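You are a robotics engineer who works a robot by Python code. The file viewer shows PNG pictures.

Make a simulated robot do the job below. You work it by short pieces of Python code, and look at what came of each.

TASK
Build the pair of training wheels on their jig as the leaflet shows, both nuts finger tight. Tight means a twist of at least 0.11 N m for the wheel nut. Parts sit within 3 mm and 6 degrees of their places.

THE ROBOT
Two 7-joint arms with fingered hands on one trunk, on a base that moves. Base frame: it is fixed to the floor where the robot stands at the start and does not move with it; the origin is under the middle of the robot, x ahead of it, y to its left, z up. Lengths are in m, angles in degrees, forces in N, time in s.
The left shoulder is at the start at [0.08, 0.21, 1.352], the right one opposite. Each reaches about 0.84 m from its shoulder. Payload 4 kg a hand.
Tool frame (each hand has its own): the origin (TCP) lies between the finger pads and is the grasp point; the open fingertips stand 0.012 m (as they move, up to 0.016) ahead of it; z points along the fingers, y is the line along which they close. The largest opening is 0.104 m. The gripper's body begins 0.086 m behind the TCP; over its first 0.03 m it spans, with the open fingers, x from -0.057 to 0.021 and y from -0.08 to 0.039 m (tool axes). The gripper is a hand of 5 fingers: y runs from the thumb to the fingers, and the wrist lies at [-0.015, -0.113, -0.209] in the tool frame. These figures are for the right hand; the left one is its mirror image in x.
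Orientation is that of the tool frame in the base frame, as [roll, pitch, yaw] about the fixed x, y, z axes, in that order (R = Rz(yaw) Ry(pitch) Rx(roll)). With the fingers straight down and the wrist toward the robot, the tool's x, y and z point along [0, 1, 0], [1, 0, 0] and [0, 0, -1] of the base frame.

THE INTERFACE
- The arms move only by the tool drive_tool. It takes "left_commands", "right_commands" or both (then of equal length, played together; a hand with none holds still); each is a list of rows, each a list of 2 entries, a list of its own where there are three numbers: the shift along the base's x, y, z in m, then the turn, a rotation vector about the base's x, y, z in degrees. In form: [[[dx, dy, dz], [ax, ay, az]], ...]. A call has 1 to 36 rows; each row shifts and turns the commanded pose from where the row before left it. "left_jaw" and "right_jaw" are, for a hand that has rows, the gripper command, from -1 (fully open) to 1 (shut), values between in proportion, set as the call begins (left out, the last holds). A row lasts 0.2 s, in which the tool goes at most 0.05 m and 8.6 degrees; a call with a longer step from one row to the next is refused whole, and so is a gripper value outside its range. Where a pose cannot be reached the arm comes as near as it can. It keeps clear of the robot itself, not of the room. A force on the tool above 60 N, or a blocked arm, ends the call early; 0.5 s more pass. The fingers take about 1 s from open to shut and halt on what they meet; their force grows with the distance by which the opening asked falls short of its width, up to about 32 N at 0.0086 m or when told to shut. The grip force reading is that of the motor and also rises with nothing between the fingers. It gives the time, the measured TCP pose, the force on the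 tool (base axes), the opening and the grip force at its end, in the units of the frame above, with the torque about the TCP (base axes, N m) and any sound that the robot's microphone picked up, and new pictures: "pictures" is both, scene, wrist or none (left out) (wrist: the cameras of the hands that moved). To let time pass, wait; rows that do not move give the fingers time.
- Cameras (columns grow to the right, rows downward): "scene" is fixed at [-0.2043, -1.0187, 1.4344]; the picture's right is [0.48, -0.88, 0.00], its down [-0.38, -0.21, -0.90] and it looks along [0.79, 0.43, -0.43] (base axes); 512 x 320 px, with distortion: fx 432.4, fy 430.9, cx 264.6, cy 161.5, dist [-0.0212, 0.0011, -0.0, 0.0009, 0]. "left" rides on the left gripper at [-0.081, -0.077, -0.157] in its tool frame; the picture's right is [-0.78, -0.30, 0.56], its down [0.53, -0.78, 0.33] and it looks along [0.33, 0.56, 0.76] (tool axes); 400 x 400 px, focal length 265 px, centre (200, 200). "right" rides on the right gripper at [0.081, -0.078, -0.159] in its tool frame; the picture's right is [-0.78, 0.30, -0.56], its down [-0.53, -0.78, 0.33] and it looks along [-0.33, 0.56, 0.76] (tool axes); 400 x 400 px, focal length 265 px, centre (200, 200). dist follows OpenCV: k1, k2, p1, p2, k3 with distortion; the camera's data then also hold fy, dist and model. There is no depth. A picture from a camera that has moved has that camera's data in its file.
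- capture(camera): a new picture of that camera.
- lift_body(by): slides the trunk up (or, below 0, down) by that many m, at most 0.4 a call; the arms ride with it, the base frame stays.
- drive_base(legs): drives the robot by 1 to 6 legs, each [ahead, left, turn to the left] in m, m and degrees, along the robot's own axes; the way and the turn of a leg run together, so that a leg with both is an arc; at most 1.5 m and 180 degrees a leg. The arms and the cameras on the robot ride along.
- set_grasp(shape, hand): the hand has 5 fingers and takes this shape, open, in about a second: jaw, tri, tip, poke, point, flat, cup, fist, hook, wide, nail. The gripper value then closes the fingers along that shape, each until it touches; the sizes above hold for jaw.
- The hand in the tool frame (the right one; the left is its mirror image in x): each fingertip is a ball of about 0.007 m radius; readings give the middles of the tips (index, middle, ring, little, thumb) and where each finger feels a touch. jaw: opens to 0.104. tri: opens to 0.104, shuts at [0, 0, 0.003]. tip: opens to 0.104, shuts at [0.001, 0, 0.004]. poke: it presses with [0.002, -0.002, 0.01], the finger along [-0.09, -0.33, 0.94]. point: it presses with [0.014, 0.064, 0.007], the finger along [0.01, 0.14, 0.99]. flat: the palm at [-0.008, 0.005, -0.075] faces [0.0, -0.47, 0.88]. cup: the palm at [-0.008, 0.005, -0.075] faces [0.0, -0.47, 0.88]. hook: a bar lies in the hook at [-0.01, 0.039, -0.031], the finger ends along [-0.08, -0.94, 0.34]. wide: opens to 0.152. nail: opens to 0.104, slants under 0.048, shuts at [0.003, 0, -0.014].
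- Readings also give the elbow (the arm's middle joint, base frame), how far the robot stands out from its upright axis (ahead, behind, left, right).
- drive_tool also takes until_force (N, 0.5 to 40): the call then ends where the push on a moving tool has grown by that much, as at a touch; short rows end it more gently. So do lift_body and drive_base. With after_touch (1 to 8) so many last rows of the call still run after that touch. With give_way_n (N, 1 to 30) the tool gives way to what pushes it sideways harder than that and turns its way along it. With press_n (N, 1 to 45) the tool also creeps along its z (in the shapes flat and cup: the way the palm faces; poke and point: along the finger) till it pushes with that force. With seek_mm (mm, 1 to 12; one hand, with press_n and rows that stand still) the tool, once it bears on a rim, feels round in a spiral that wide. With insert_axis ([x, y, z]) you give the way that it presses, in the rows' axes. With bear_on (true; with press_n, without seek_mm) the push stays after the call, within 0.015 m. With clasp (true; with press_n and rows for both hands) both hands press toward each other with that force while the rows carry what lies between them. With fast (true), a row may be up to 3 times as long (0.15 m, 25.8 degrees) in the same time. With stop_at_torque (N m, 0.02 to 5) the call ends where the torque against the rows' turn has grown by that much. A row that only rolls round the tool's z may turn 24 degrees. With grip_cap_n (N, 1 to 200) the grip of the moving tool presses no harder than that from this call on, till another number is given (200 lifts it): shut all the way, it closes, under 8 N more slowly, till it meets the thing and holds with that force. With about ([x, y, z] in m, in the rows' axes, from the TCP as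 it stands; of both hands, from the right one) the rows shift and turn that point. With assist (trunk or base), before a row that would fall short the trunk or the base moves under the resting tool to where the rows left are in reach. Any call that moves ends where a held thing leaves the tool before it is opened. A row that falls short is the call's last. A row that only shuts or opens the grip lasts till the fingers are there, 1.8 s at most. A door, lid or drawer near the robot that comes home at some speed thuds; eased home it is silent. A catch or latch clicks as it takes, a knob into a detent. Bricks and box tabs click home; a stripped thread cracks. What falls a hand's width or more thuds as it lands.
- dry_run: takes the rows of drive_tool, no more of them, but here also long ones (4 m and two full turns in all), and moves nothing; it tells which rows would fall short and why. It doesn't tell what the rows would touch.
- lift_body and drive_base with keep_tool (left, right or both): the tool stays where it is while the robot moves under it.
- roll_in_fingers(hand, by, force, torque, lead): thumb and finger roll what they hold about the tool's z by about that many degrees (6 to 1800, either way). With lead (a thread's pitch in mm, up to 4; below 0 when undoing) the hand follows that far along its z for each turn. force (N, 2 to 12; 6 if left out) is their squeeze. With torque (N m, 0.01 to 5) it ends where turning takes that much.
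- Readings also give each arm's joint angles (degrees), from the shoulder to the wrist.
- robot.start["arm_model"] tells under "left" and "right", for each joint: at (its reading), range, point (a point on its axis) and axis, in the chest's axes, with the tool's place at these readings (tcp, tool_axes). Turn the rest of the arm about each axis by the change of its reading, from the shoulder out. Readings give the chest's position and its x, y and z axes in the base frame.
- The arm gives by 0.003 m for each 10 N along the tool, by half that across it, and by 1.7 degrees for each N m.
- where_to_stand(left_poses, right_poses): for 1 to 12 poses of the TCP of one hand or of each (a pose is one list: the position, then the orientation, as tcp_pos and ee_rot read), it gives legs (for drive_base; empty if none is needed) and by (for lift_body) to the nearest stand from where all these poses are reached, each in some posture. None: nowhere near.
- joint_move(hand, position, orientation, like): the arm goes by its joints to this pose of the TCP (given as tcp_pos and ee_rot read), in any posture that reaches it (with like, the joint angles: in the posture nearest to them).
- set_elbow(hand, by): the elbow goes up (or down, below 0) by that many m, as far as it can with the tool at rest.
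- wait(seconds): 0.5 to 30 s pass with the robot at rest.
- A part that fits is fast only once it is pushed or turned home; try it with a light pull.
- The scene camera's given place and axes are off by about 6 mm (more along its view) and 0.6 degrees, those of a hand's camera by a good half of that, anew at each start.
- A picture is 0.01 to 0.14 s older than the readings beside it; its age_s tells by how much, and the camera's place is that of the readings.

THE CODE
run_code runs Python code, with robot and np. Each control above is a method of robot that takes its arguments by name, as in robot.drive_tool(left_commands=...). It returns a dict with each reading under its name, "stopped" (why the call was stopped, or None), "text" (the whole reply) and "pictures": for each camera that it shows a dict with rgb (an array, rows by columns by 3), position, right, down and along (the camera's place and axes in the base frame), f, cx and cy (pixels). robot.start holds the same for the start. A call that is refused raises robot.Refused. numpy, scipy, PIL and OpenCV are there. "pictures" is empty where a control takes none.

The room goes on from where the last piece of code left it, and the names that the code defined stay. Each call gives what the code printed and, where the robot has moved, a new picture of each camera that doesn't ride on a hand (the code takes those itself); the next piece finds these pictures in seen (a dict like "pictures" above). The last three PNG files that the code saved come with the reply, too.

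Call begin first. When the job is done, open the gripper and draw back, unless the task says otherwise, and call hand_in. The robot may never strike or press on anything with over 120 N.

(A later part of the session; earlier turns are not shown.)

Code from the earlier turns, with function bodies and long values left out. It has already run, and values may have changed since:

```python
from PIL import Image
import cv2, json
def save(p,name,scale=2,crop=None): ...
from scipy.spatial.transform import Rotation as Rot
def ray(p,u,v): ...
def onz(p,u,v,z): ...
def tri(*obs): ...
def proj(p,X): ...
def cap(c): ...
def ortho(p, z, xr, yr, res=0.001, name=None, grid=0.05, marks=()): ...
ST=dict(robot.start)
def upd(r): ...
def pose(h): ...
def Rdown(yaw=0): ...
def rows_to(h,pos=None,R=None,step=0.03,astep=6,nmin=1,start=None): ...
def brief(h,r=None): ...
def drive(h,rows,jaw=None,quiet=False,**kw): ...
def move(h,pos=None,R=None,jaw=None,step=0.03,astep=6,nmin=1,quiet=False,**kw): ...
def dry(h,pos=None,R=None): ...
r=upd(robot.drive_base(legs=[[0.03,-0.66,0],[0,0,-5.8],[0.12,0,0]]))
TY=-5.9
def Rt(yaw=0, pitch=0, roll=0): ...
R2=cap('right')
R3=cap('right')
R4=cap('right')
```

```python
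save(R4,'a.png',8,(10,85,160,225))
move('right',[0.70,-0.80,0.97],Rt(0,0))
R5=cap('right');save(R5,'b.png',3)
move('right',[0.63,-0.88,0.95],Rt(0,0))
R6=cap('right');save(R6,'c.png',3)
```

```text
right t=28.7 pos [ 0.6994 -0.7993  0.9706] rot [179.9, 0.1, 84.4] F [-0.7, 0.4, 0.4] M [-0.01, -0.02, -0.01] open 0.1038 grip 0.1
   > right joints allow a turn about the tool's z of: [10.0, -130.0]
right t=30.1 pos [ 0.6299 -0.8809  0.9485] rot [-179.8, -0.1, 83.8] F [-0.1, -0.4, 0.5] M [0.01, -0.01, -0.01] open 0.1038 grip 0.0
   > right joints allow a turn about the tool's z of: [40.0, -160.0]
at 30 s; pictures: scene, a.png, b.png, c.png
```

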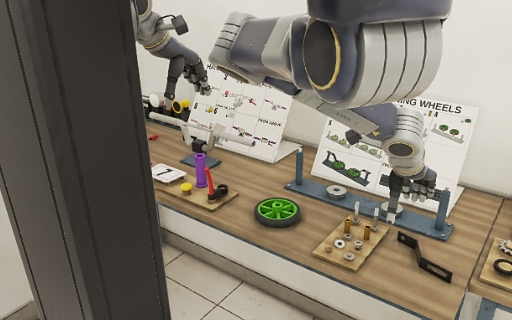

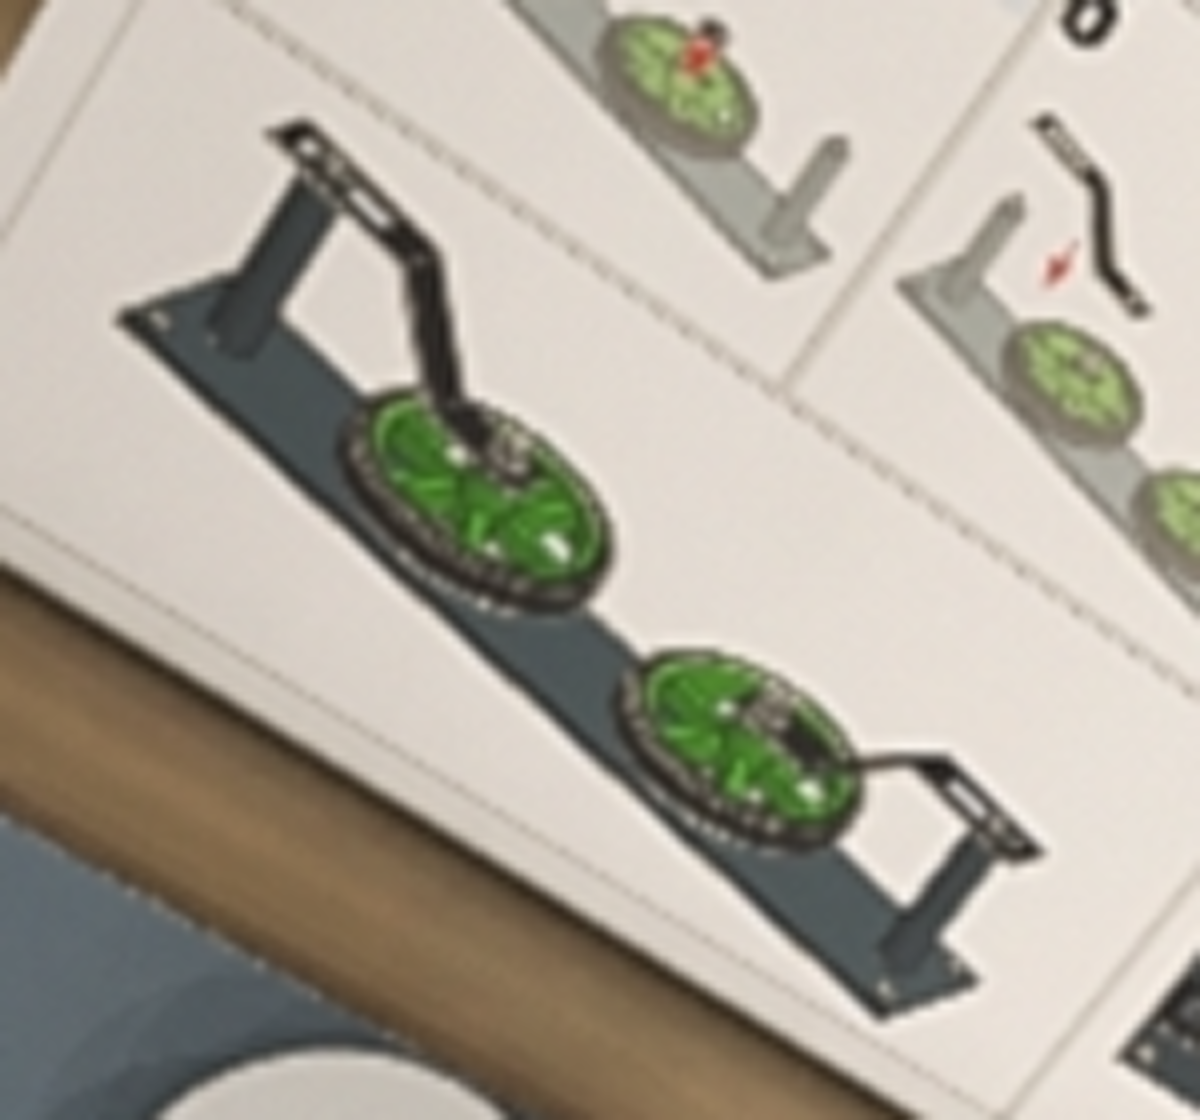

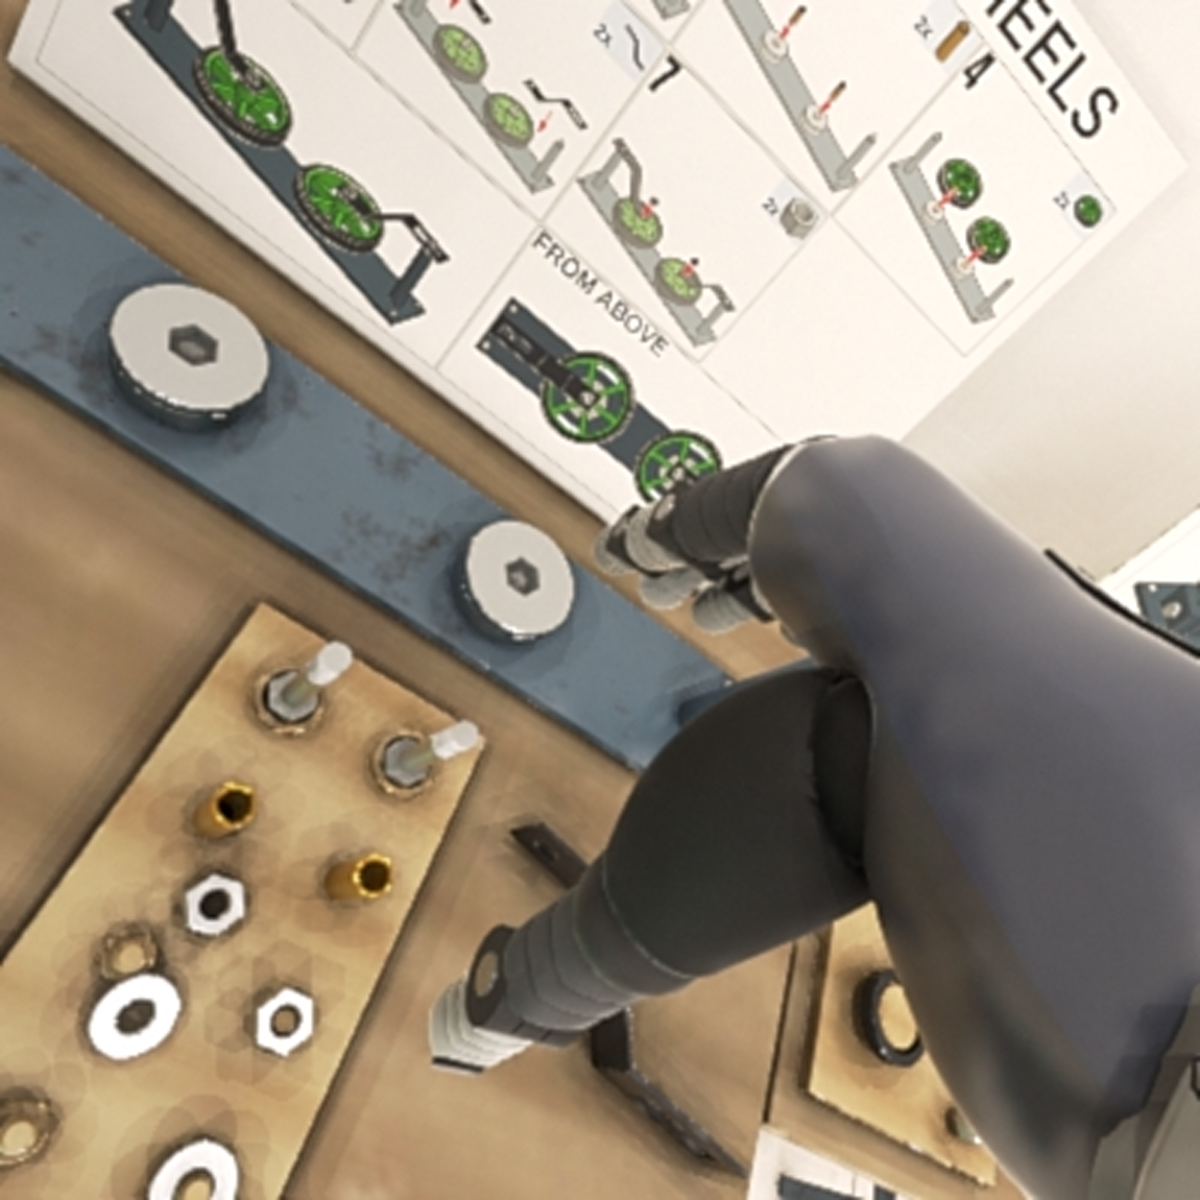

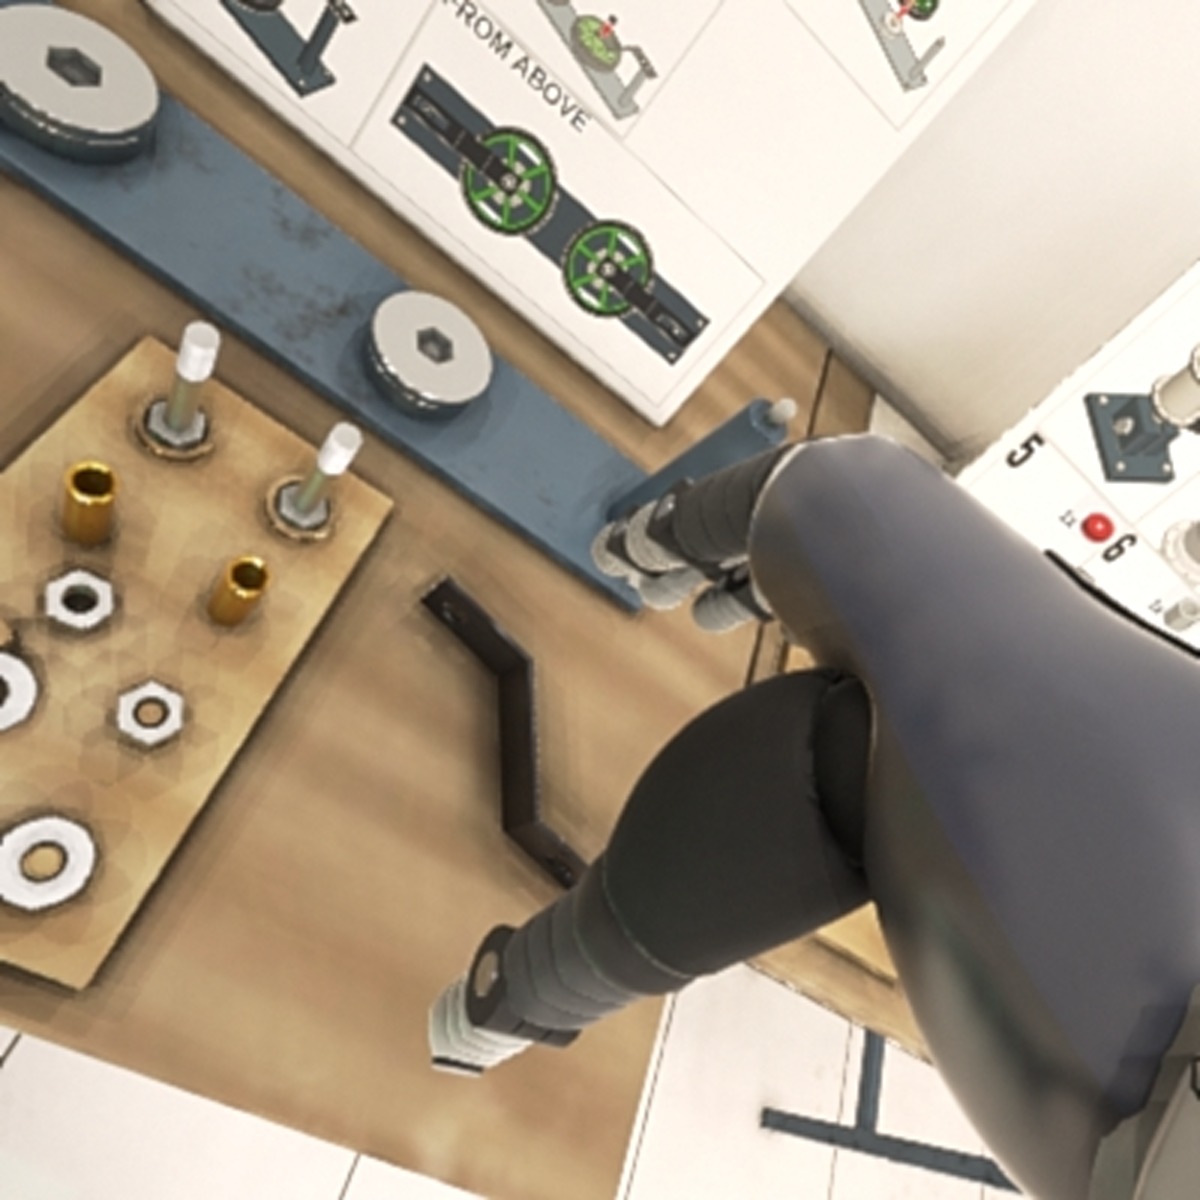

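```python
from scipy.optimize import least_squares
AM=robot.start['arm_model']
def fk(h,q,chest=None):
    m=AM[h];R=np.eye(3);t=np.zeros(3);pts=[]
    for i in range(7):
        a=np.array(m['axis'][i]);a=a/np.linalg.norm(a);p=np.array(m['point'][i])
        pts.append(R@p+t)
        Ri=Rot.from_rotvec(a*np.radians(q[i]-m['at'][i])).as_matrix()
        t=t+R@(p-Ri@p);R=R@Ri
    P=R@np.array(m['tcp'])+t;A=R@np.array(m['tool_axes']).T
    cp,ca=chest if chest else (np.array(ST['chest position']),np.array(ST['chest axes']).T)
    return ca@P+cp,Rot.from_matrix(ca@A),[ca@p+cp for p in pts]
print(ST['right_joint angles'],fk('right',ST['right_joint angles'])[0],fk('right',ST['right_joint angles'])[1].as_euler('xyz',degrees=True),pose('right')[0], ST['right_elbow'])
def ik(h,pos,R,q0,chest=None,w=0.002):
    rg=np.array(AM[h]['range']);mid=rg.mean(1);half=(rg[:,1]-rg[:,0])/2
    def f(q):
        P,A,_=fk(h,q,chest)
        return np.r_[(P-pos)*100,(A*R.inv()).as_rotvec()*30,w*100*((q-mid)/half)**3]
    s=least_squares(f,np.clip(q0,rg[:,0]+1,rg[:,1]-1),bounds=(rg[:,0],rg[:,1]),max_nfev=80)
    return s.x,np.linalg.norm(s.fun[:6])
def iks(h,pos,R,chest=None,n=8):
    rs=np.random.RandomState(0);out=[]
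    rg=np.array(AM[h]['range'])
    for i in range(n):
        q0=np.array(ST[h+'_joint angles']) if i==0 else rg.mean(1)+rs.uniform(-.5,.5,7)*(rg[:,1]-rg[:,0])/2
        q,e=ik(h,np.array(pos),R,q0,chest)
        if e<0.2 and not any(np.abs(q-o).max()<8 for o in out): out.append(q)
    for q in out: print(np.round(q),'elbow',fk(h,q,chest)[2][3])
    return out
iks('right',[0.86,-0.83,0.86],Rt(0)); print()
iks('right',[0.86,-0.67,0.86],Rt(0)); print()
iks('right',[0.68,-0.8,0.83],Rt(0))
def T3(*o): 
    X,e=tri(*[(p,(u-1)/3,(v-1)/3) for p,u,v in o]); print(X,np.round(np.array(e)*1000,1)); return X
T3((R3,152,928),(R4,159,717),(R5,193,345),(R6,73,67))
T3((R2,213,943),(R3,506,1078),(R4,513,902),(R5,522,576),(R6,435,345))
T3((R4,339,1110),(R5,337,657),(R6,202,335))
T3((R4,481,1165),(R5,465,735),(R6,346,435))
T3((R5,235,805),(R6,92,482))
T3((R5,374,876),(R6,248,576))
T3((R5,215,904),(R6,80,599))
T3((R5,285,1021),(R6,150,713))
```

```text
[-57.4, 78.2, 122.8, 98.3, -29.1, -42.7, -76.5] [ 0.6266 -0.8799  0.9491] [-179.8123   -0.0193   83.8938] [ 0.6299 -0.8809  0.9485] [0.3792, -0.6567, 1.3044]


[-60.  27.  65.  65. -28. -41.   5.] elbow [ 0.2689 -0.7803  1.082 ]
[-27.  18.   9.  65. -18. -48.  25.] elbow [ 0.2727 -0.868   1.0603]
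[  4.  20. -37.  65. -10. -50.  39.] elbow [ 0.2916 -0.9244  1.0652]
[-14.  18. -10.  65. -15. -49.  31.] elbow [ 0.2788 -0.8909  1.0604]
[ 0.842  -0.6569  0.8313] [1.9 1.3 0.5 0.9]
[ 0.8233 -0.82    0.83  ] [2.  1.5 2.1 0.5 1.6]
[ 0.7326 -0.7514  0.8725] [0.8 0.8 0.8]
[ 0.7266 -0.803   0.8721] [1.1 1.1 1. ]
[ 0.6819 -0.7461  0.8483] [0.3 0.3]
[ 0.6757 -0.7976  0.8485] [0.4 0.4]
[ 0.6554 -0.7575  0.8218] [0.6 0.6]
[ 0.6282 -0.792   0.8299] [0.5 0.5]
at 30 s; pictures: none, as the robot has not moved
```

```python
move('right',[0.66,-0.88,1.0],Rt(0,0))
r=upd(robot.set_elbow(hand='right',by=-0.25));brief('right',r);print(ST['right_joint angles'],ST['right_elbow'])
```

```text
right t=31.1 pos [ 0.6588 -0.8799  1.0009] rot [-180.0, 0.1, 84.2] F [0.6, 0.1, 0.5] M [-0.04, -0.01, -0.01] open 0.1038 grip 0.0
   > right joints allow a turn about the tool's z of: [20.0, -160.0]
right t=33.0 pos [ 0.659  -0.8802  1.0008] rot [-179.9, 0.1, 84.2] F [0.1, -0.1, -0.1] M [0.0, -0.02, 0.03] open 0.1038 grip 0.1
[-59.4, 35.8, 71.1, 97.5, -23.1, -72.1, -19.8] [0.2945, -0.7508, 1.1072]
at 33 s; pictures: scene
```

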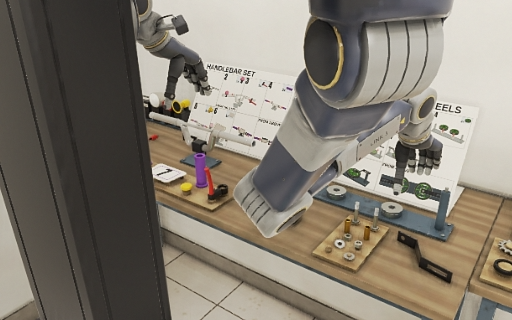

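```python
def eul(R): return [float(x) for x in R.as_euler('xyz',degrees=True)]
def jmove(h,pos,R,like=None):
    kw={} if like is None else {'like':[float(x) for x in like]}
    r=upd(robot.joint_move(hand=h,position=[float(x) for x in pos],orientation=eul(R),**kw));brief(h,r);print(ST[h+'_joint angles'],ST[h+'_elbow']);return r
jmove('right',[0.66,-0.88,1.0],Rt(0,0),[5,20,-40,97,-10,-78,35])
r=upd(robot.drive_base(legs=[[0.08,0.06,0]]));print(ST['robot x, y, heading'],ST['stands out'],r['stopped']);brief('right');brief('left')
```

```text
right t=36.5 pos [ 0.6608 -0.8797  1.0001] rot [-180.0, 0.0, 84.2] F [0.0, -0.7, -1.0] M [0.01, -0.01, 0.02] open 0.1038 grip 0.1
[20.5, 21.4, -36.4, 97.5, 2.0, -79.1, 18.2] [0.2845, -0.9532, 1.067]
[0.2385, -0.6296, -5.7] [0.604, 0.27, 0.428, 0.312] None
right t=38.2 pos [ 0.7456 -0.8277  0.9999] rot [-179.9, 0.1, 84.3] F [-0.8, -0.1, -0.1] M [-0.02, -0.01, -0.02] open 0.1038 grip 0.0
left t=38.2 pos [ 0.605  -0.3684  1.1513] rot [179.8, 0.1, 83.9] F [-0.8, 1.0, 0.5] M [0.0, 0.0, 0.0] open 0.1036 grip 0.1
at 38 s; pictures: scene
```

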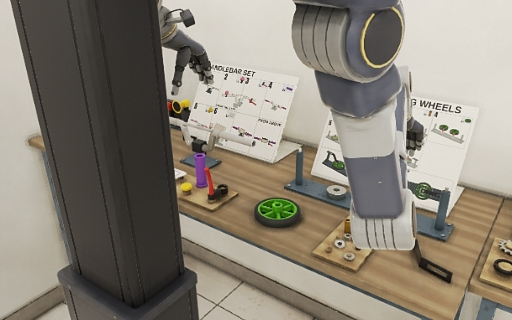

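```python
VR=[]
def snap(h):
    p=cap(h);p=dict(p);p['tcp']=pose(h);p['h']=h;return p
poses=[([0.74,-0.83,0.98],0,0,0),([0.72,-0.76,0.96],0,0,0),([0.66,-0.80,0.95],0,-10,0),([0.66,-0.80,0.96],30,0,0),([0.72,-0.80,0.97],45,0,0),([0.74,-0.74,0.98],60,-10,0),([0.76,-0.84,0.98],25,10,0),([0.72,-0.86,0.98],-25,0,0),([0.70,-0.78,0.97],-35,0,0),([0.76,-0.74,0.98],-20,-5,0),([0.64,-0.84,0.94],0,0,15),([0.62,-0.82,0.93],10,0,-12)]
for P,y,pi,ro in poses:
    r=move('right',P,Rt(y,pi,ro),quiet=True)
    upd(robot.wait(seconds=0.5))
    VR.append(snap('right'));print(np.round(pose('right')[0]-P,4),ST['right_joint angles'])
def mosaic(ims,name,n=4,scale=1):
    ims=[cv2.resize(np.ascontiguousarray(i['rgb'] if isinstance(i,dict) else i),None,fx=scale,fy=scale,interpolation=cv2.INTER_CUBIC) for i in ims]
    while len(ims)%n: ims.append(ims[0]*0)
    Image.fromarray(np.vstack([np.hstack(ims[i:i+n]) for i in range(0,len(ims),n)])).save(name)
mosaic(VR,'a.png')
```

```text
[-0.0019 -0.0006  0.0007] [21.5, 18.2, -36.5, 96.9, 0.7, -75.9, 17.0]
[ 0.002 -0.001  0.   ] [12.7, 15.3, -40.4, 96.1, -7.8, -74.9, 29.9]
[-0.0013  0.0009  0.    ] [19.1, 8.4, -36.9, 103.6, -3.3, -84.6, 18.1]
[-0.0001  0.0008 -0.0008] [27.3, 2.6, -31.7, 106.8, 16.8, -75.0, -24.5]
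[ 0.0021 -0.0001  0.0009] [26.3, 20.7, -34.0, 91.5, 32.7, -77.7, -34.1]
[-0.0013 -0.0008  0.    ] [13.4, 35.6, -37.9, 79.0, 36.8, -84.2, -32.2]
[ 0.0004 -0.0005  0.0005] [27.0, 15.8, -28.8, 93.3, 25.8, -63.3, -24.2]
[-0.0003 -0.0005 -0.001 ] [12.3, 14.8, -28.7, 98.8, -17.1, -83.2, 40.1]
[-0.0005 -0.0008  0.0018] [0.1, 18.4, -35.8, 94.7, -24.1, -96.0, 65.2]
[ 0.0011  0.0049 -0.0031] [-3.4, 31.1, -33.5, 81.8, -9.2, -89.4, 54.5]
[-0.0004 -0.0016  0.0007] [26.4, -7.9, -18.1, 109.3, 16.1, -66.7, -5.7]
[-0.0001 -0.0028 -0.0001] [15.8, -12.5, -28.7, 111.8, -17.4, -63.9, -1.6]
at 61 s; pictures: scene, a.png
```

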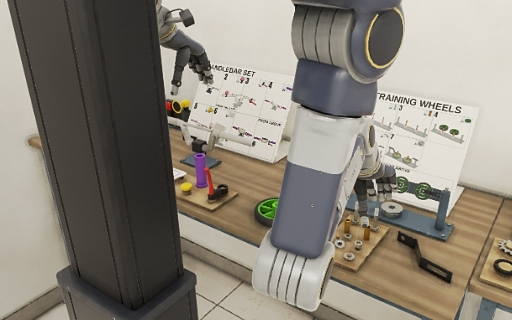

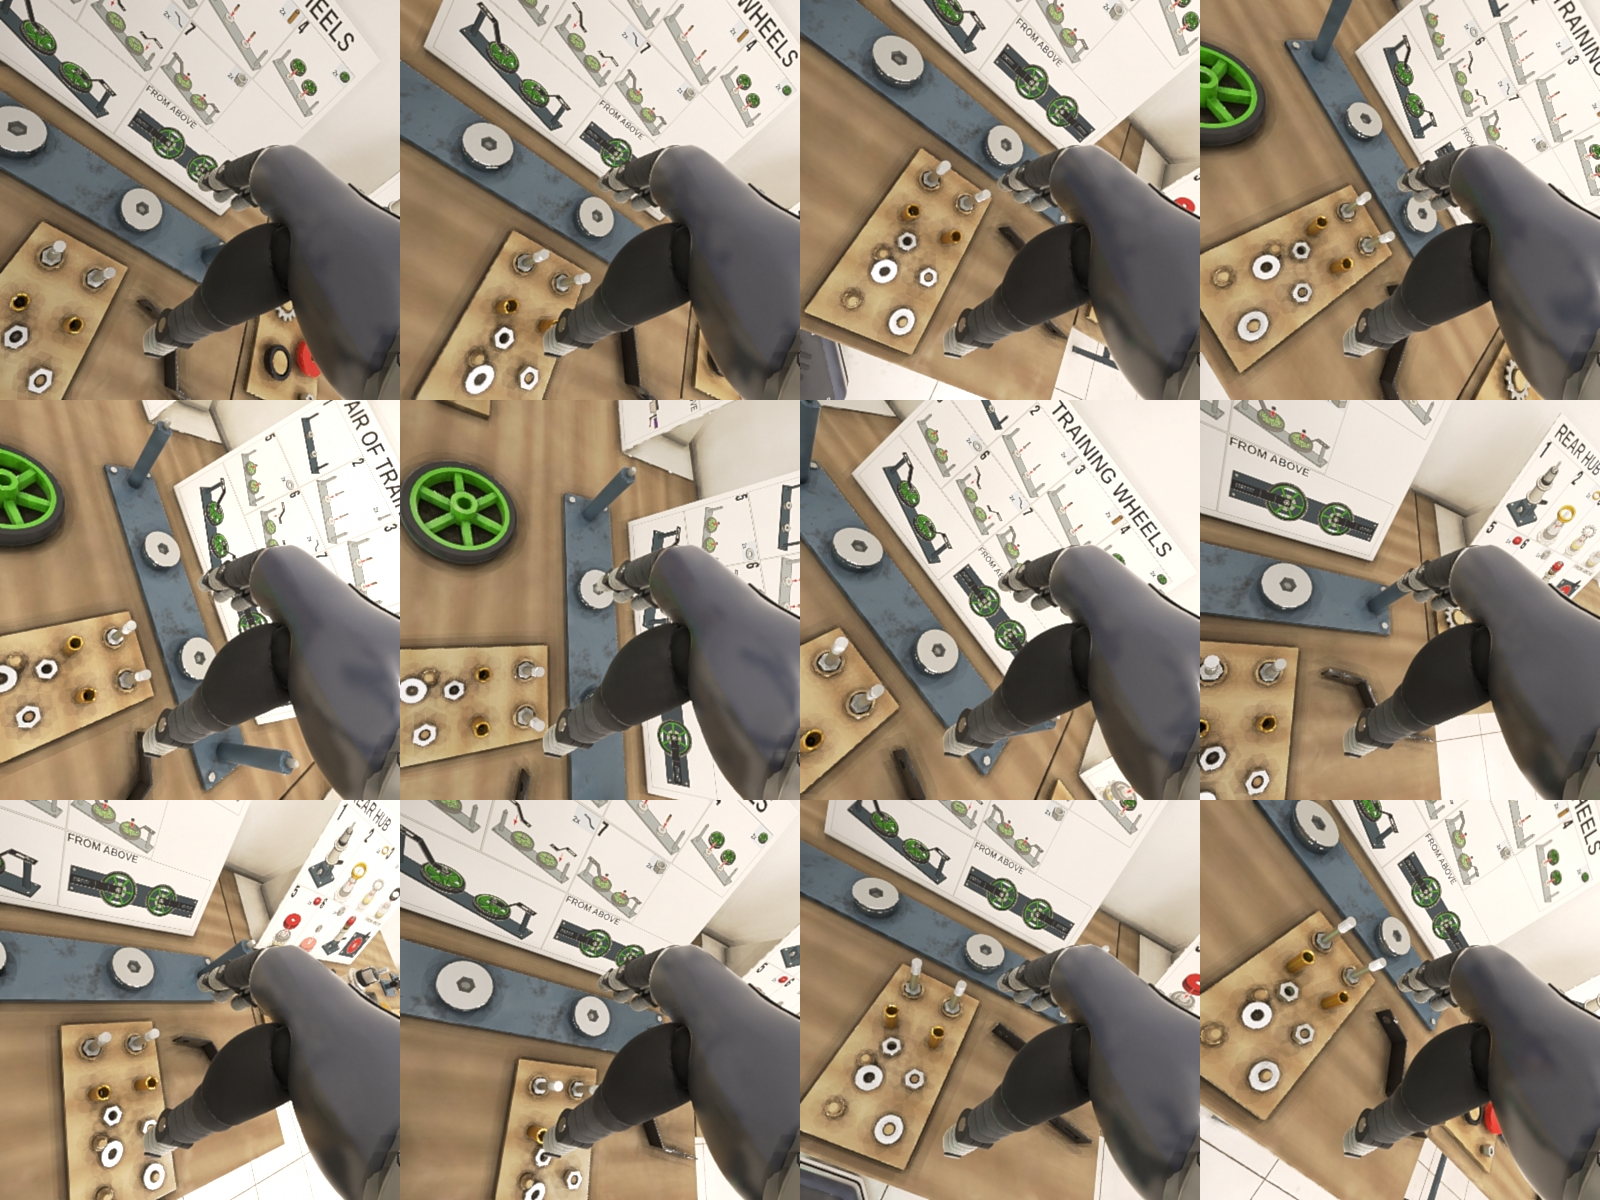

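```python
import time
sift=cv2.SIFT_create(contrastThreshold=0.02)
def handmask(h):
    m=np.full((400,400),255,np.uint8)
    poly=np.array([(195,178),(215,160),(255,140),(295,140),(400,205),(400,400),(335,400),(290,310),(200,350),(150,365),(138,335),(160,305),(200,280),(215,240),(250,220),(230,213),(200,195)])
    if h=='left': poly=np.c_[400-poly[:,0],poly[:,1]]
    cv2.fillPoly(m,[poly.astype(np.int32)],0);return m
def feats(p):
    if 'kp' in p: return
    g=cv2.cvtColor(np.ascontiguousarray(p['rgb']),cv2.COLOR_RGB2GRAY);g=cv2.resize(g,None,fx=2,fy=2,interpolation=cv2.INTER_CUBIC)
    k,d=sift.detectAndCompute(g,cv2.resize(handmask(p['h']),(800,800),interpolation=cv2.INTER_NEAREST))
    pt=(np.array([x.pt for x in k])-0.25+0.5)/2-0.5
    d=np.sqrt(d/d.sum(1,keepdims=True))
    p['kp']=pt;p['de']=d.astype(np.float32)
def camR(p):
    M=np.c_[p['right'],p['down'],p['along']];U,_,V=np.linalg.svd(M);return U@V
def rays(p,uv):
    d=np.c_[(uv[:,0]-p['cx'])/p['f'],(uv[:,1]-p['cy'])/p['f'],np.ones(len(uv))]@camR(p).T
    return d/np.linalg.norm(d,axis=1,keepdims=True)
def tracks(V,gate=0.006):
    for p in V: feats(p)
    par={}
    def find(a):
        while par.setdefault(a,a)!=a: a=par[a]
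        return a
    bf=cv2.BFMatcher()
    for i in range(len(V)):
        for j in range(i+1,len(V)):
            ms=[m for m,n in bf.knnMatch(V[i]['de'],V[j]['de'],k=2) if m.distance<0.72*n.distance]
            if not ms: continue
            a=np.array([m.queryIdx for m in ms]);b=np.array([m.trainIdx for m in ms])
            d1=rays(V[i],V[i]['kp'][a]);d2=rays(V[j],V[j]['kp'][b]);n=np.cross(d1,d2);nn=np.linalg.norm(n,axis=1)
            B=V[j]['position']-V[i]['position'];e=np.abs(n@B)/nn
            t=np.einsum('ij,ij->i',np.cross(B,d2),n)/nn**2
            ok=(e<gate)&(t>0.1)&(t<0.7)
            for x,y in zip(a[ok],b[ok]): par[find((i,x))]=find((j,y))
    G={}
    for k in list(par): G.setdefault(find(k),[]).append(k)
    T=[];seenk=set()
    for g in G.values():
        if len(g)>=3 and len(set(i for i,_ in g))==len(g):
            key=tuple(sorted((i,)+tuple(np.round(V[i]['kp'][k],1)) for i,k in g))[:1]
            if key in seenk: continue
            seenk.add(key)
            X,e=tri(*[(V[i],*V[i]['kp'][k]) for i,k in g])
            if max(e)<gate: T.append(g)
    return T
TR=tracks(VR);print(len(TR),np.bincount([i for g in TR for i,_ in g]))
def BA(V,T,sp=0.0005,sr=0.15,iters=1,free_f=False):
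    ci=np.array([i for g in T for i,_ in g]);pi=np.array([n for n,g in enumerate(T) for _ in g]);uv=np.array([V[i]['kp'][k] for g in T for i,k in g])
    R0s=np.array([camR(p) for p in V]);C0=np.array([p['position'] for p in V]);n=len(V);f=V[0]['f']
    def cams(x):
        dR=Rot.from_rotvec(np.radians(x[3:6])).as_matrix();y=x[8:].reshape(n,6)
        C=C0+R0s@(x[:3]/1000)+y[:,:3]/1000
        Rv=Rot.from_rotvec(np.radians(y[:,3:])).as_matrix()
        return C,Rv@R0s@dR
    W=np.ones(len(uv))
    def pts(C,Rs,ff,c0):
        d=np.einsum('nij,nj->ni',Rs[ci],np.c_[(uv-c0)/ff,np.ones(len(uv))]);d/=np.linalg.norm(d,axis=1,keepdims=True)
        M=(np.eye(3)-d[:,:,None]*d[:,None,:])*W[:,None,None];A=np.zeros((len(T),3,3));b=np.zeros((len(T),3))
        np.add.at(A,pi,M);np.add.at(b,pi,np.einsum('nij,nj->ni',M,C[ci]))
        return np.linalg.solve(A+1e-9*np.eye(3),b[...,None])[...,0]
    def rep(x):
        C,Rs=cams(x);ff=f+x[6];c0=199.5;X=pts(C,Rs,ff,c0)
        q=np.einsum('nji,nj->ni',Rs[ci],X[pi]-C[ci]);return (q[:,:2]/q[:,2:]*ff+c0-uv),X
    def res(x):
        y=x[8:].reshape(n,6)
        return np.r_[(rep(x)[0]*np.sqrt(W)[:,None]).ravel()/0.4,(y[:,:3]/1000/sp).ravel(),(y[:,3:]/sr).ravel(),x[:3]/4,x[3:6]/0.5,x[6]/(2 if free_f else 0.01),x[7]]
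    x=np.zeros(8+6*n)
    for it in range(4):
        s=least_squares(res,x,max_nfev=10);x=s.x
        e=np.linalg.norm(rep(x)[0],axis=1);W=1/(1+(e/(2.0/(1+it)))**2)**2+1e-6
    cov=np.linalg.inv(s.jac.T@s.jac)
    print('mount',x[:7],'sd',np.sqrt(np.diag(cov))[:7],'median e',np.median(e));print(np.round(x[8:].reshape(n,6),2))
    return x,cams(x),rep(x)[1],e,pi
t0=time.time();xr,(Cr,Rr),Xr,er,pir=BA(VR,TR,free_f=True);print(time.time()-t0)
```

```text
893 [431 484 345 290 160  63 370 244 267 426 372 342]
mount [ 4.2047  0.4715  5.2815 -0.096   0.0409 -0.2683  0.5345] sd [0.8084 0.658  1.3706 0.1178 0.1098 0.1352 0.4   ] median e 0.1618763809604542
[[ 0.19 -0.12  0.29  0.02 -0.08 -0.03]
 [ 0.49  0.41 -0.69  0.08  0.1  -0.03]
 [ 0.35 -0.4  -0.34  0.06  0.05 -0.05]
 [-0.51  0.05  0.93 -0.   -0.08  0.06]
 [ 0.04  0.26 -0.11  0.07 -0.11  0.01]
 [-0.13 -0.04  0.49 -0.04 -0.15  0.07]
 [-0.21 -0.14  0.28 -0.02 -0.02  0.12]
 [-0.17 -0.08  0.71 -0.09 -0.04 -0.05]
 [-0.32  0.82 -0.64  0.03  0.16 -0.01]
 [-0.02 -0.5  -0.55  0.05  0.03  0.  ]
 [-0.14  0.2  -0.22  0.15  0.08 -0.01]
 [ 0.44 -0.45 -0.17 -0.01 -0.02 -0.03]]
6.948103189468384
at 61 s; pictures: none, as the robot has not moved
```

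```python
move('right',[0.66,-0.98,1.0],Rt(0))
print(ST['left_joint angles'],ST['left_elbow'])
iks('left',[0.72,-0.6,0.98],Rt(-20))
dry('left',[0.72,-0.6,0.98],Rt(-20))
```

```text
right t=63.4 pos [ 0.6597 -0.9777  1.0006] rot [179.9, 0.1, 84.0] F [0.4, -0.7, 0.2] M [-0.04, -0.02, -0.02] open 0.1038 grip 0.0
   > right joints allow a turn about the tool's z of: [90.0, -190.0]
[76.8, 31.7, -44.5, 137.9, 44.4, -115.0, 5.8] [0.3697, -0.2873, 1.0907]
[ 33.  18. -57. 101.  11. -74.   9.] elbow [ 0.4031 -0.3764  1.0642]
[  7.  12. -25. 101.   6. -76.  -1.] elbow [ 0.3817 -0.4206  1.0553]
[ -9.  11.  -6. 101.   4. -76.  -4.] elbow [ 0.3745 -0.4385  1.0543]
[ 18.  14. -38. 101.   8. -75.   2.] elbow [ 0.388  -0.4065  1.0572]
every row is in reach
left fingertips at the last pose, as now bent (base frame): [[0.769, -0.631, 0.977], [0.777, -0.616, 0.976], [0.785, -0.601, 0.98], [0.789, -0.586, 0.999], [0.666, -0.575, 0.978]]
at 63 s; pictures: scene
```

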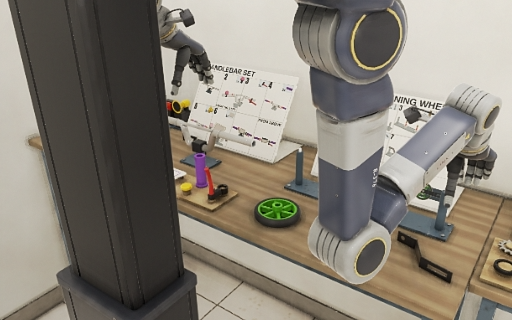

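```python
VL=[]
move('left',[0.66,-0.55,1.05],Rt(-10),quiet=True)
poses=[([0.72,-0.6,0.98],-20,0,0),([0.74,-0.66,0.98],0,0,0),([0.66,-0.66,0.96],0,-10,0),([0.66,-0.68,0.96],-30,0,0),([0.72,-0.68,0.97],-50,0,0),([0.74,-0.70,0.98],-65,-10,0),([0.76,-0.64,0.99],-25,10,0),([0.72,-0.62,0.98],20,0,0),([0.66,-0.62,0.96],-10,0,-15),([0.64,-0.64,0.95],-20,0,12)]
for P,y,pi,ro in poses:
    r=move('left',P,Rt(y,pi,ro),quiet=True)
    upd(robot.wait(seconds=0.5))
    VL.append(snap('left'));print(np.round(pose('left')[0]-P,4),ST['left_joint angles'])
mosaic(VL,'a.png')
```

```text
[ 0.0003  0.003  -0.0007] [44.9, 26.4, -75.1, 102.3, 15.9, -71.9, 17.6]
[-0.0004  0.0003  0.0021] [16.8, 33.1, -65.3, 92.2, 1.4, -81.8, 51.0]
[-0.0014 -0.0003 -0.0012] [18.2, 26.1, -67.5, 98.2, 3.4, -90.5, 51.4]
[-0.0004  0.      0.0009] [35.3, 22.6, -80.7, 102.2, 9.5, -70.2, 21.6]
[ 0.     -0.0001 -0.0015] [30.2, 38.8, -73.7, 88.7, 40.2, -62.0, -4.0]
[0.0019 0.0022 0.0007] [16.0, 53.6, -70.3, 72.7, 57.3, -68.8, -18.0]
[-0.0012 -0.0009  0.0027] [38.2, 29.4, -72.8, 96.5, 16.5, -58.5, 16.5]
[-0.0007 -0.0019 -0.0024] [15.1, 26.9, -61.5, 95.3, -10.4, -93.1, 65.1]
[0.0015 0.0004 0.0021] [50.7, -5.6, -62.2, 109.1, 7.8, -68.7, 4.3]
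[ 0.0001 -0.0002 -0.0015] [37.3, 0.3, -75.9, 106.3, -20.9, -74.0, 14.8]
at 86 s; pictures: scene, a.png
```

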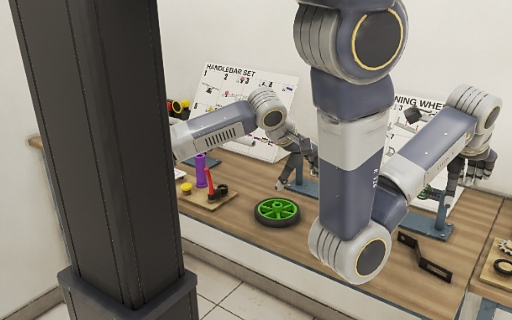

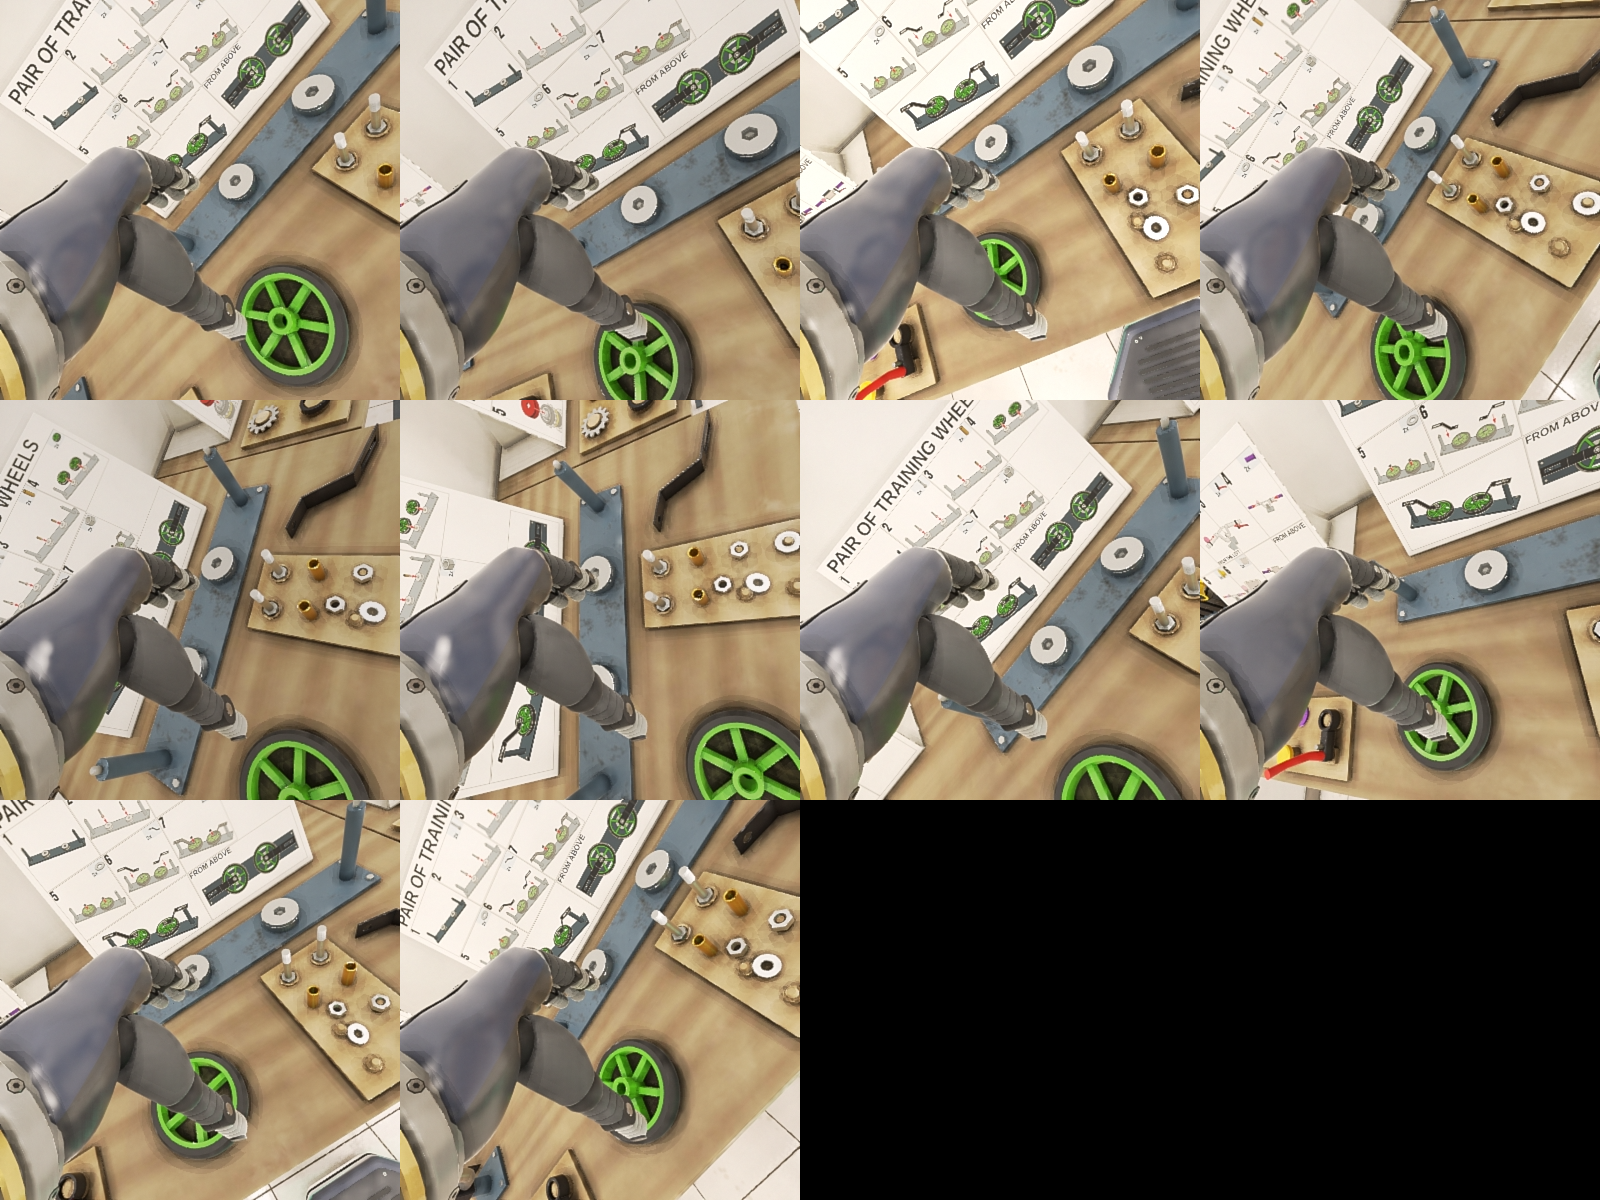

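```python
def BA2(V,T,sp=0.0005,sr=0.1):
    ci=np.array([i for g in T for i,_ in g]);pi=np.array([n for n,g in enumerate(T) for _ in g]);uv=np.array([V[i]['kp'][k] for g in T for i,k in g])
    R0s=np.array([camR(p) for p in V]);C0=np.array([p['position'] for p in V]);n=len(V);f=V[0]['f'];hs=np.array([0 if p['h']=='right' else 1 for p in V])
    def cams(x):
        m=x[:12].reshape(2,6)[hs]
        dR=Rot.from_rotvec(np.radians(m[:,3:])).as_matrix();y=x[12:].reshape(n,6)
        C=C0+np.einsum('nij,nj->ni',R0s,m[:,:3]/1000)+y[:,:3]/1000
        Rv=Rot.from_rotvec(np.radians(y[:,3:])).as_matrix()
        return C,Rv@R0s@dR
    W=np.ones(len(uv));c0=199.5
    import scipy.sparse as sp_
    Sm=sp_.csr_matrix((np.ones(len(pi)),(pi,np.arange(len(pi)))))
    def rep(x):
        C,Rs=cams(x)
        d=np.einsum('nij,nj->ni',Rs[ci],np.c_[(uv-c0)/f,np.ones(len(uv))]);d/=np.linalg.norm(d,axis=1,keepdims=True)
        M=(np.eye(3)-d[:,:,None]*d[:,None,:])*W[:,None,None]
        A=(Sm@M.reshape(-1,9)).reshape(-1,3,3);b=Sm@np.einsum('nij,nj->ni',M,C[ci])
        X=np.linalg.solve(A+1e-12*np.eye(3),b[...,None])[...,0]
        q=np.einsum('nji,nj->ni',Rs[ci],X[pi]-C[ci]);return (q[:,:2]/q[:,2:]*f+c0-uv),X
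    def res(x):
        y=x[12:].reshape(n,6);m=x[:12].reshape(2,6)
        return np.r_[(rep(x)[0]*np.sqrt(W)[:,None]).ravel()/0.4,(y[:,:3]/1000/sp).ravel(),(y[:,3:]/sr).ravel(),m[:,:3].ravel()/3.5,m[:,3:].ravel()/0.35]
    x=np.zeros(12+6*n)
    for it in range(4):
        s=least_squares(res,x,max_nfev=5);x=s.x
        e=np.linalg.norm(rep(x)[0],axis=1);W=1/(1+(e/(2.0/(1+it)))**2)**2+1e-4
    cov=np.linalg.inv(s.jac.T@s.jac)
    print('mount',x[:12],'sd',np.sqrt(np.diag(cov))[:12],'median e',np.median(e));print(np.round(x[12:].reshape(n,6),2))
    return x,cams(x),rep(x)[1],e,pi,ci
VV=VR+VL
t0=time.time();TT=tracks(VV,0.008);print(len(TT),sum(len(set(VV[i]['h'] for i,_ in g))==2 for g in TT))
xx,(CC,RR),XX,ee,pii,cii=BA2(VV,TT);print(time.time()-t0)
MOUNT={'right':xx[:6],'left':xx[6:12]}
def setcam(p,C,R):
    q=dict(p);q['position']=C;q['right'],q['down'],q['along']=R[:,0],R[:,1],R[:,2];q['cx']=q['cy']=199.5;return q
VC=[setcam(p,CC[i],RR[i]) for i,p in enumerate(VV)]
allde=np.array([VV[i]['de'][k] for g in TT for i,k in g])
cnt=np.bincount(pii,weights=(ee<0.6));good=(ee<0.6)&(cnt[pii]>=3)
MAPD=allde[good];MAPX=XX[pii[good]];MAPI=pii[good];print(len(MAPD),len(set(MAPI)))
```

```text
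1414 978
mount [  3.5532   0.8951   7.9588  -0.1817   0.0304  -0.2659  -2.7747   2.236
 -10.7332   0.1132   0.1704  -0.2366] sd [0.5591 0.4171 0.8095 0.0725 0.0652 0.0852 0.5808 0.4511 0.8341 0.077
 0.0657 0.0859] median e 0.1901114144288753
[[ 0.25 -0.06  0.34  0.   -0.05 -0.02]
 [ 0.41  0.48 -0.69  0.08  0.1  -0.06]
 [ 0.46 -0.48 -0.5   0.06  0.   -0.04]
 [-0.46 -0.09  0.9  -0.02 -0.06  0.07]
 [ 0.21  0.22  0.09  0.07 -0.04  0.01]
 [ 0.13 -0.01  0.57 -0.04 -0.09  0.06]
 [-0.4  -0.01  0.34 -0.05  0.03  0.09]
 [-0.17 -0.02  0.63 -0.1  -0.06 -0.03]
 [-0.42  0.78 -0.85  0.01  0.1   0.01]
 [ 0.11 -0.65 -0.65  0.04  0.02 -0.01]
 [-0.24  0.11 -0.19  0.09  0.06 -0.03]
 [ 0.18 -0.07 -0.25 -0.01 -0.04 -0.01]
 [ 0.   -0.07  0.45 -0.08 -0.1   0.  ]
 [-0.9   0.09 -0.08  0.01 -0.02 -0.  ]
 [-0.81 -0.46  0.03 -0.03  0.07  0.06]
 [ 0.38 -0.35 -0.12  0.04  0.08 -0.07]
 [ 0.41 -0.02  0.16  0.03 -0.13 -0.07]
 [-0.04 -0.27 -0.22  0.04  0.02  0.04]
 [-0.33  0.69  0.34 -0.01  0.04 -0.06]
 [ 0.79 -0.08 -0.83 -0.01  0.06  0.06]
 [-0.18  0.07  0.55 -0.07 -0.06  0.07]
 [ 0.62  0.2  -0.01  0.02 -0.02 -0.01]]
63.53879451751709
5535 1138
at 86 s; pictures: none, as the robot has not moved
```

```python
def corr(p):
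    m=MOUNT[p['h']];R0_=camR(p)
    return setcam(p,np.array(p['position'])+R0_@m[:3]/1000,R0_@Rot.from_rotvec(np.radians(m[3:])).as_matrix())
def loc(p,sp=0.0007,sr=0.12,gate=8,verbose=True):
    q=corr(p);feats(q)
    C0=q['position'];R0_=camR(q)
    with np.errstate(all='ignore'): uvm=proj(q,MAPX)
    front=((MAPX-C0)@q['along']>0.05)&(np.abs(uvm-200).max(1)<220)
    idx=np.where(front)[0]
    if len(idx)<5: 
        if verbose: print('loc: no map in view')
        return q
    D=2-2*q['de']@MAPD[idx].T
    dist=np.linalg.norm(q['kp'][:,None]-uvm[idx][None],axis=2)
    D[dist>gate]=9
    j=D.argmin(1);ok=D[np.arange(len(j)),j]<0.12
    uv=q['kp'][ok];X=MAPX[idx[j[ok]]]
    if len(uv)<6:
        if verbose: print('loc: few matches',len(uv))
        return q
    def cam(x): return C0+x[:3]/1000,Rot.from_rotvec(np.radians(x[3:])).as_matrix()@R0_
    def rep(x):
        C,R=cam(x);w=(X-C)@R;return w[:,:2]/w[:,2:]*q['f']+199.5-uv
    x=np.zeros(6);W=np.ones(len(uv))
    for s_ in (4,2,1,0.7,0.6):
        x=least_squares(lambda x:np.r_[(rep(x)*np.sqrt(W)[:,None]).ravel()/0.4,x[:3]/1000/sp,x[3:]/sr],x).x
        e=np.linalg.norm(rep(x),axis=1);W=1/(1+(e/s_)**2)**2
    if verbose: print('loc %s: %d/%d inl, shift mm %s rot %s'%(p['h'],(e<0.8).sum(),len(e),np.round(x[:3],2),np.round(x[3:],2)))
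    o=setcam(q,*cam(x));o['dx']=x
    # corrected tcp
    P,R=p['tcp'];dR=Rot.from_rotvec(np.radians(x[3:]))
    o['tcpc']=(C0+x[:3]/1000+dR.apply(P-C0),dR*R)
    return o
def look(h,**k): return loc(snap(h),**k)
from scipy.ndimage import map_coordinates
def visible(p,X,margin=8):
    u,v=proj(p,X)
    return margin<u<400-margin and margin<v<400-margin and cv2.erode(handmask(p['h']),np.ones((margin,margin),np.uint8))[int(v),int(u)]>0
def patch(p,c,half=0.02,n=200):
    a=np.linspace(half,-half,n);X,Y=np.meshgrid(a,a,indexing='ij')
    P=np.stack([c[0]+X,c[1]+Y,np.full_like(X,c[2])],-1);uv=proj(p,P).astype(np.float32)
    return cv2.remap(np.ascontiguousarray(p['rgb']),uv[...,0],uv[...,1],cv2.INTER_CUBIC)
def focus(c,half,V=None,zr=0.01):
    V=[p for p in (V or VC) if visible(p,c,14)]
    best=[]
    zs=c[2]+np.arange(-zr,zr+1e-6,0.0005)
    for z in zs:
        A=np.array([cv2.cvtColor(patch(p,[c[0],c[1],z],half,40),cv2.COLOR_RGB2GRAY).astype(float) for p in V])
        A=(A-A.mean((1,2),keepdims=True))/A.std((1,2),keepdims=True);best.append(A.mean(0).var())
    z=zs[np.argmax(best)]
    return z,max(best),V
def meanpatch(c,half,V=None,n=300):
    V=[p for p in (V or VC) if visible(p,c,14)]
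    im=np.mean([patch(p,c,half,n) for p in V],0).astype(np.uint8)
    cv2.drawMarker(im,(n//2,n//2),(255,0,255),0,10,1)
    for k in np.arange(-half,half,0.005):
        i=int(round((k+half)/(2*half)*(n-1)));cv2.line(im,(i,0),(i,6),(0,255,255),1);cv2.line(im,(0,i),(6,i),(0,255,255),1)
    return im
F0={'sockL':([0.842,-0.657,0.83],0.035),'sockR':([0.823,-0.82,0.83],0.035),'boltL':([0.7326,-0.7514,0.8725],0.015),'boltR':([0.7266,-0.803,0.872],0.015),'slvL':([0.682,-0.746,0.848],0.015),'slvR':([0.6757,-0.7976,0.848],0.015),'nutL':([0.6554,-0.7575,0.822],0.015),'nutR':([0.628,-0.792,0.83],0.015),'washL':([0.62,-0.755,0.815],0.02),'washR':([0.58,-0.785,0.825],0.02)}
ims=[]
for k,(c,hf) in F0.items():
    z,s,V=focus(np.array(c),hf,zr=0.015);print(k,round(z,4),round(s,2),len(V))
    im=meanpatch([c[0],c[1],z],hf);cv2.putText(im,k,(10,290),0,0.6,(255,0,0),2);ims.append(im)
mosaic(ims,'a.png',5)
```

```text
sockL 0.8265 0.94 13
sockR 0.826 0.94 18
boltL 0.8685 0.52 20
boltR 0.864 0.54 19
slvL 0.843 0.68 16
slvR 0.843 0.67 15
nutL 0.818 0.88 15
nutR 0.826 0.72 15
washL 0.816 0.83 12
washR 0.819 0.79 5
at 86 s; pictures: a.png
```

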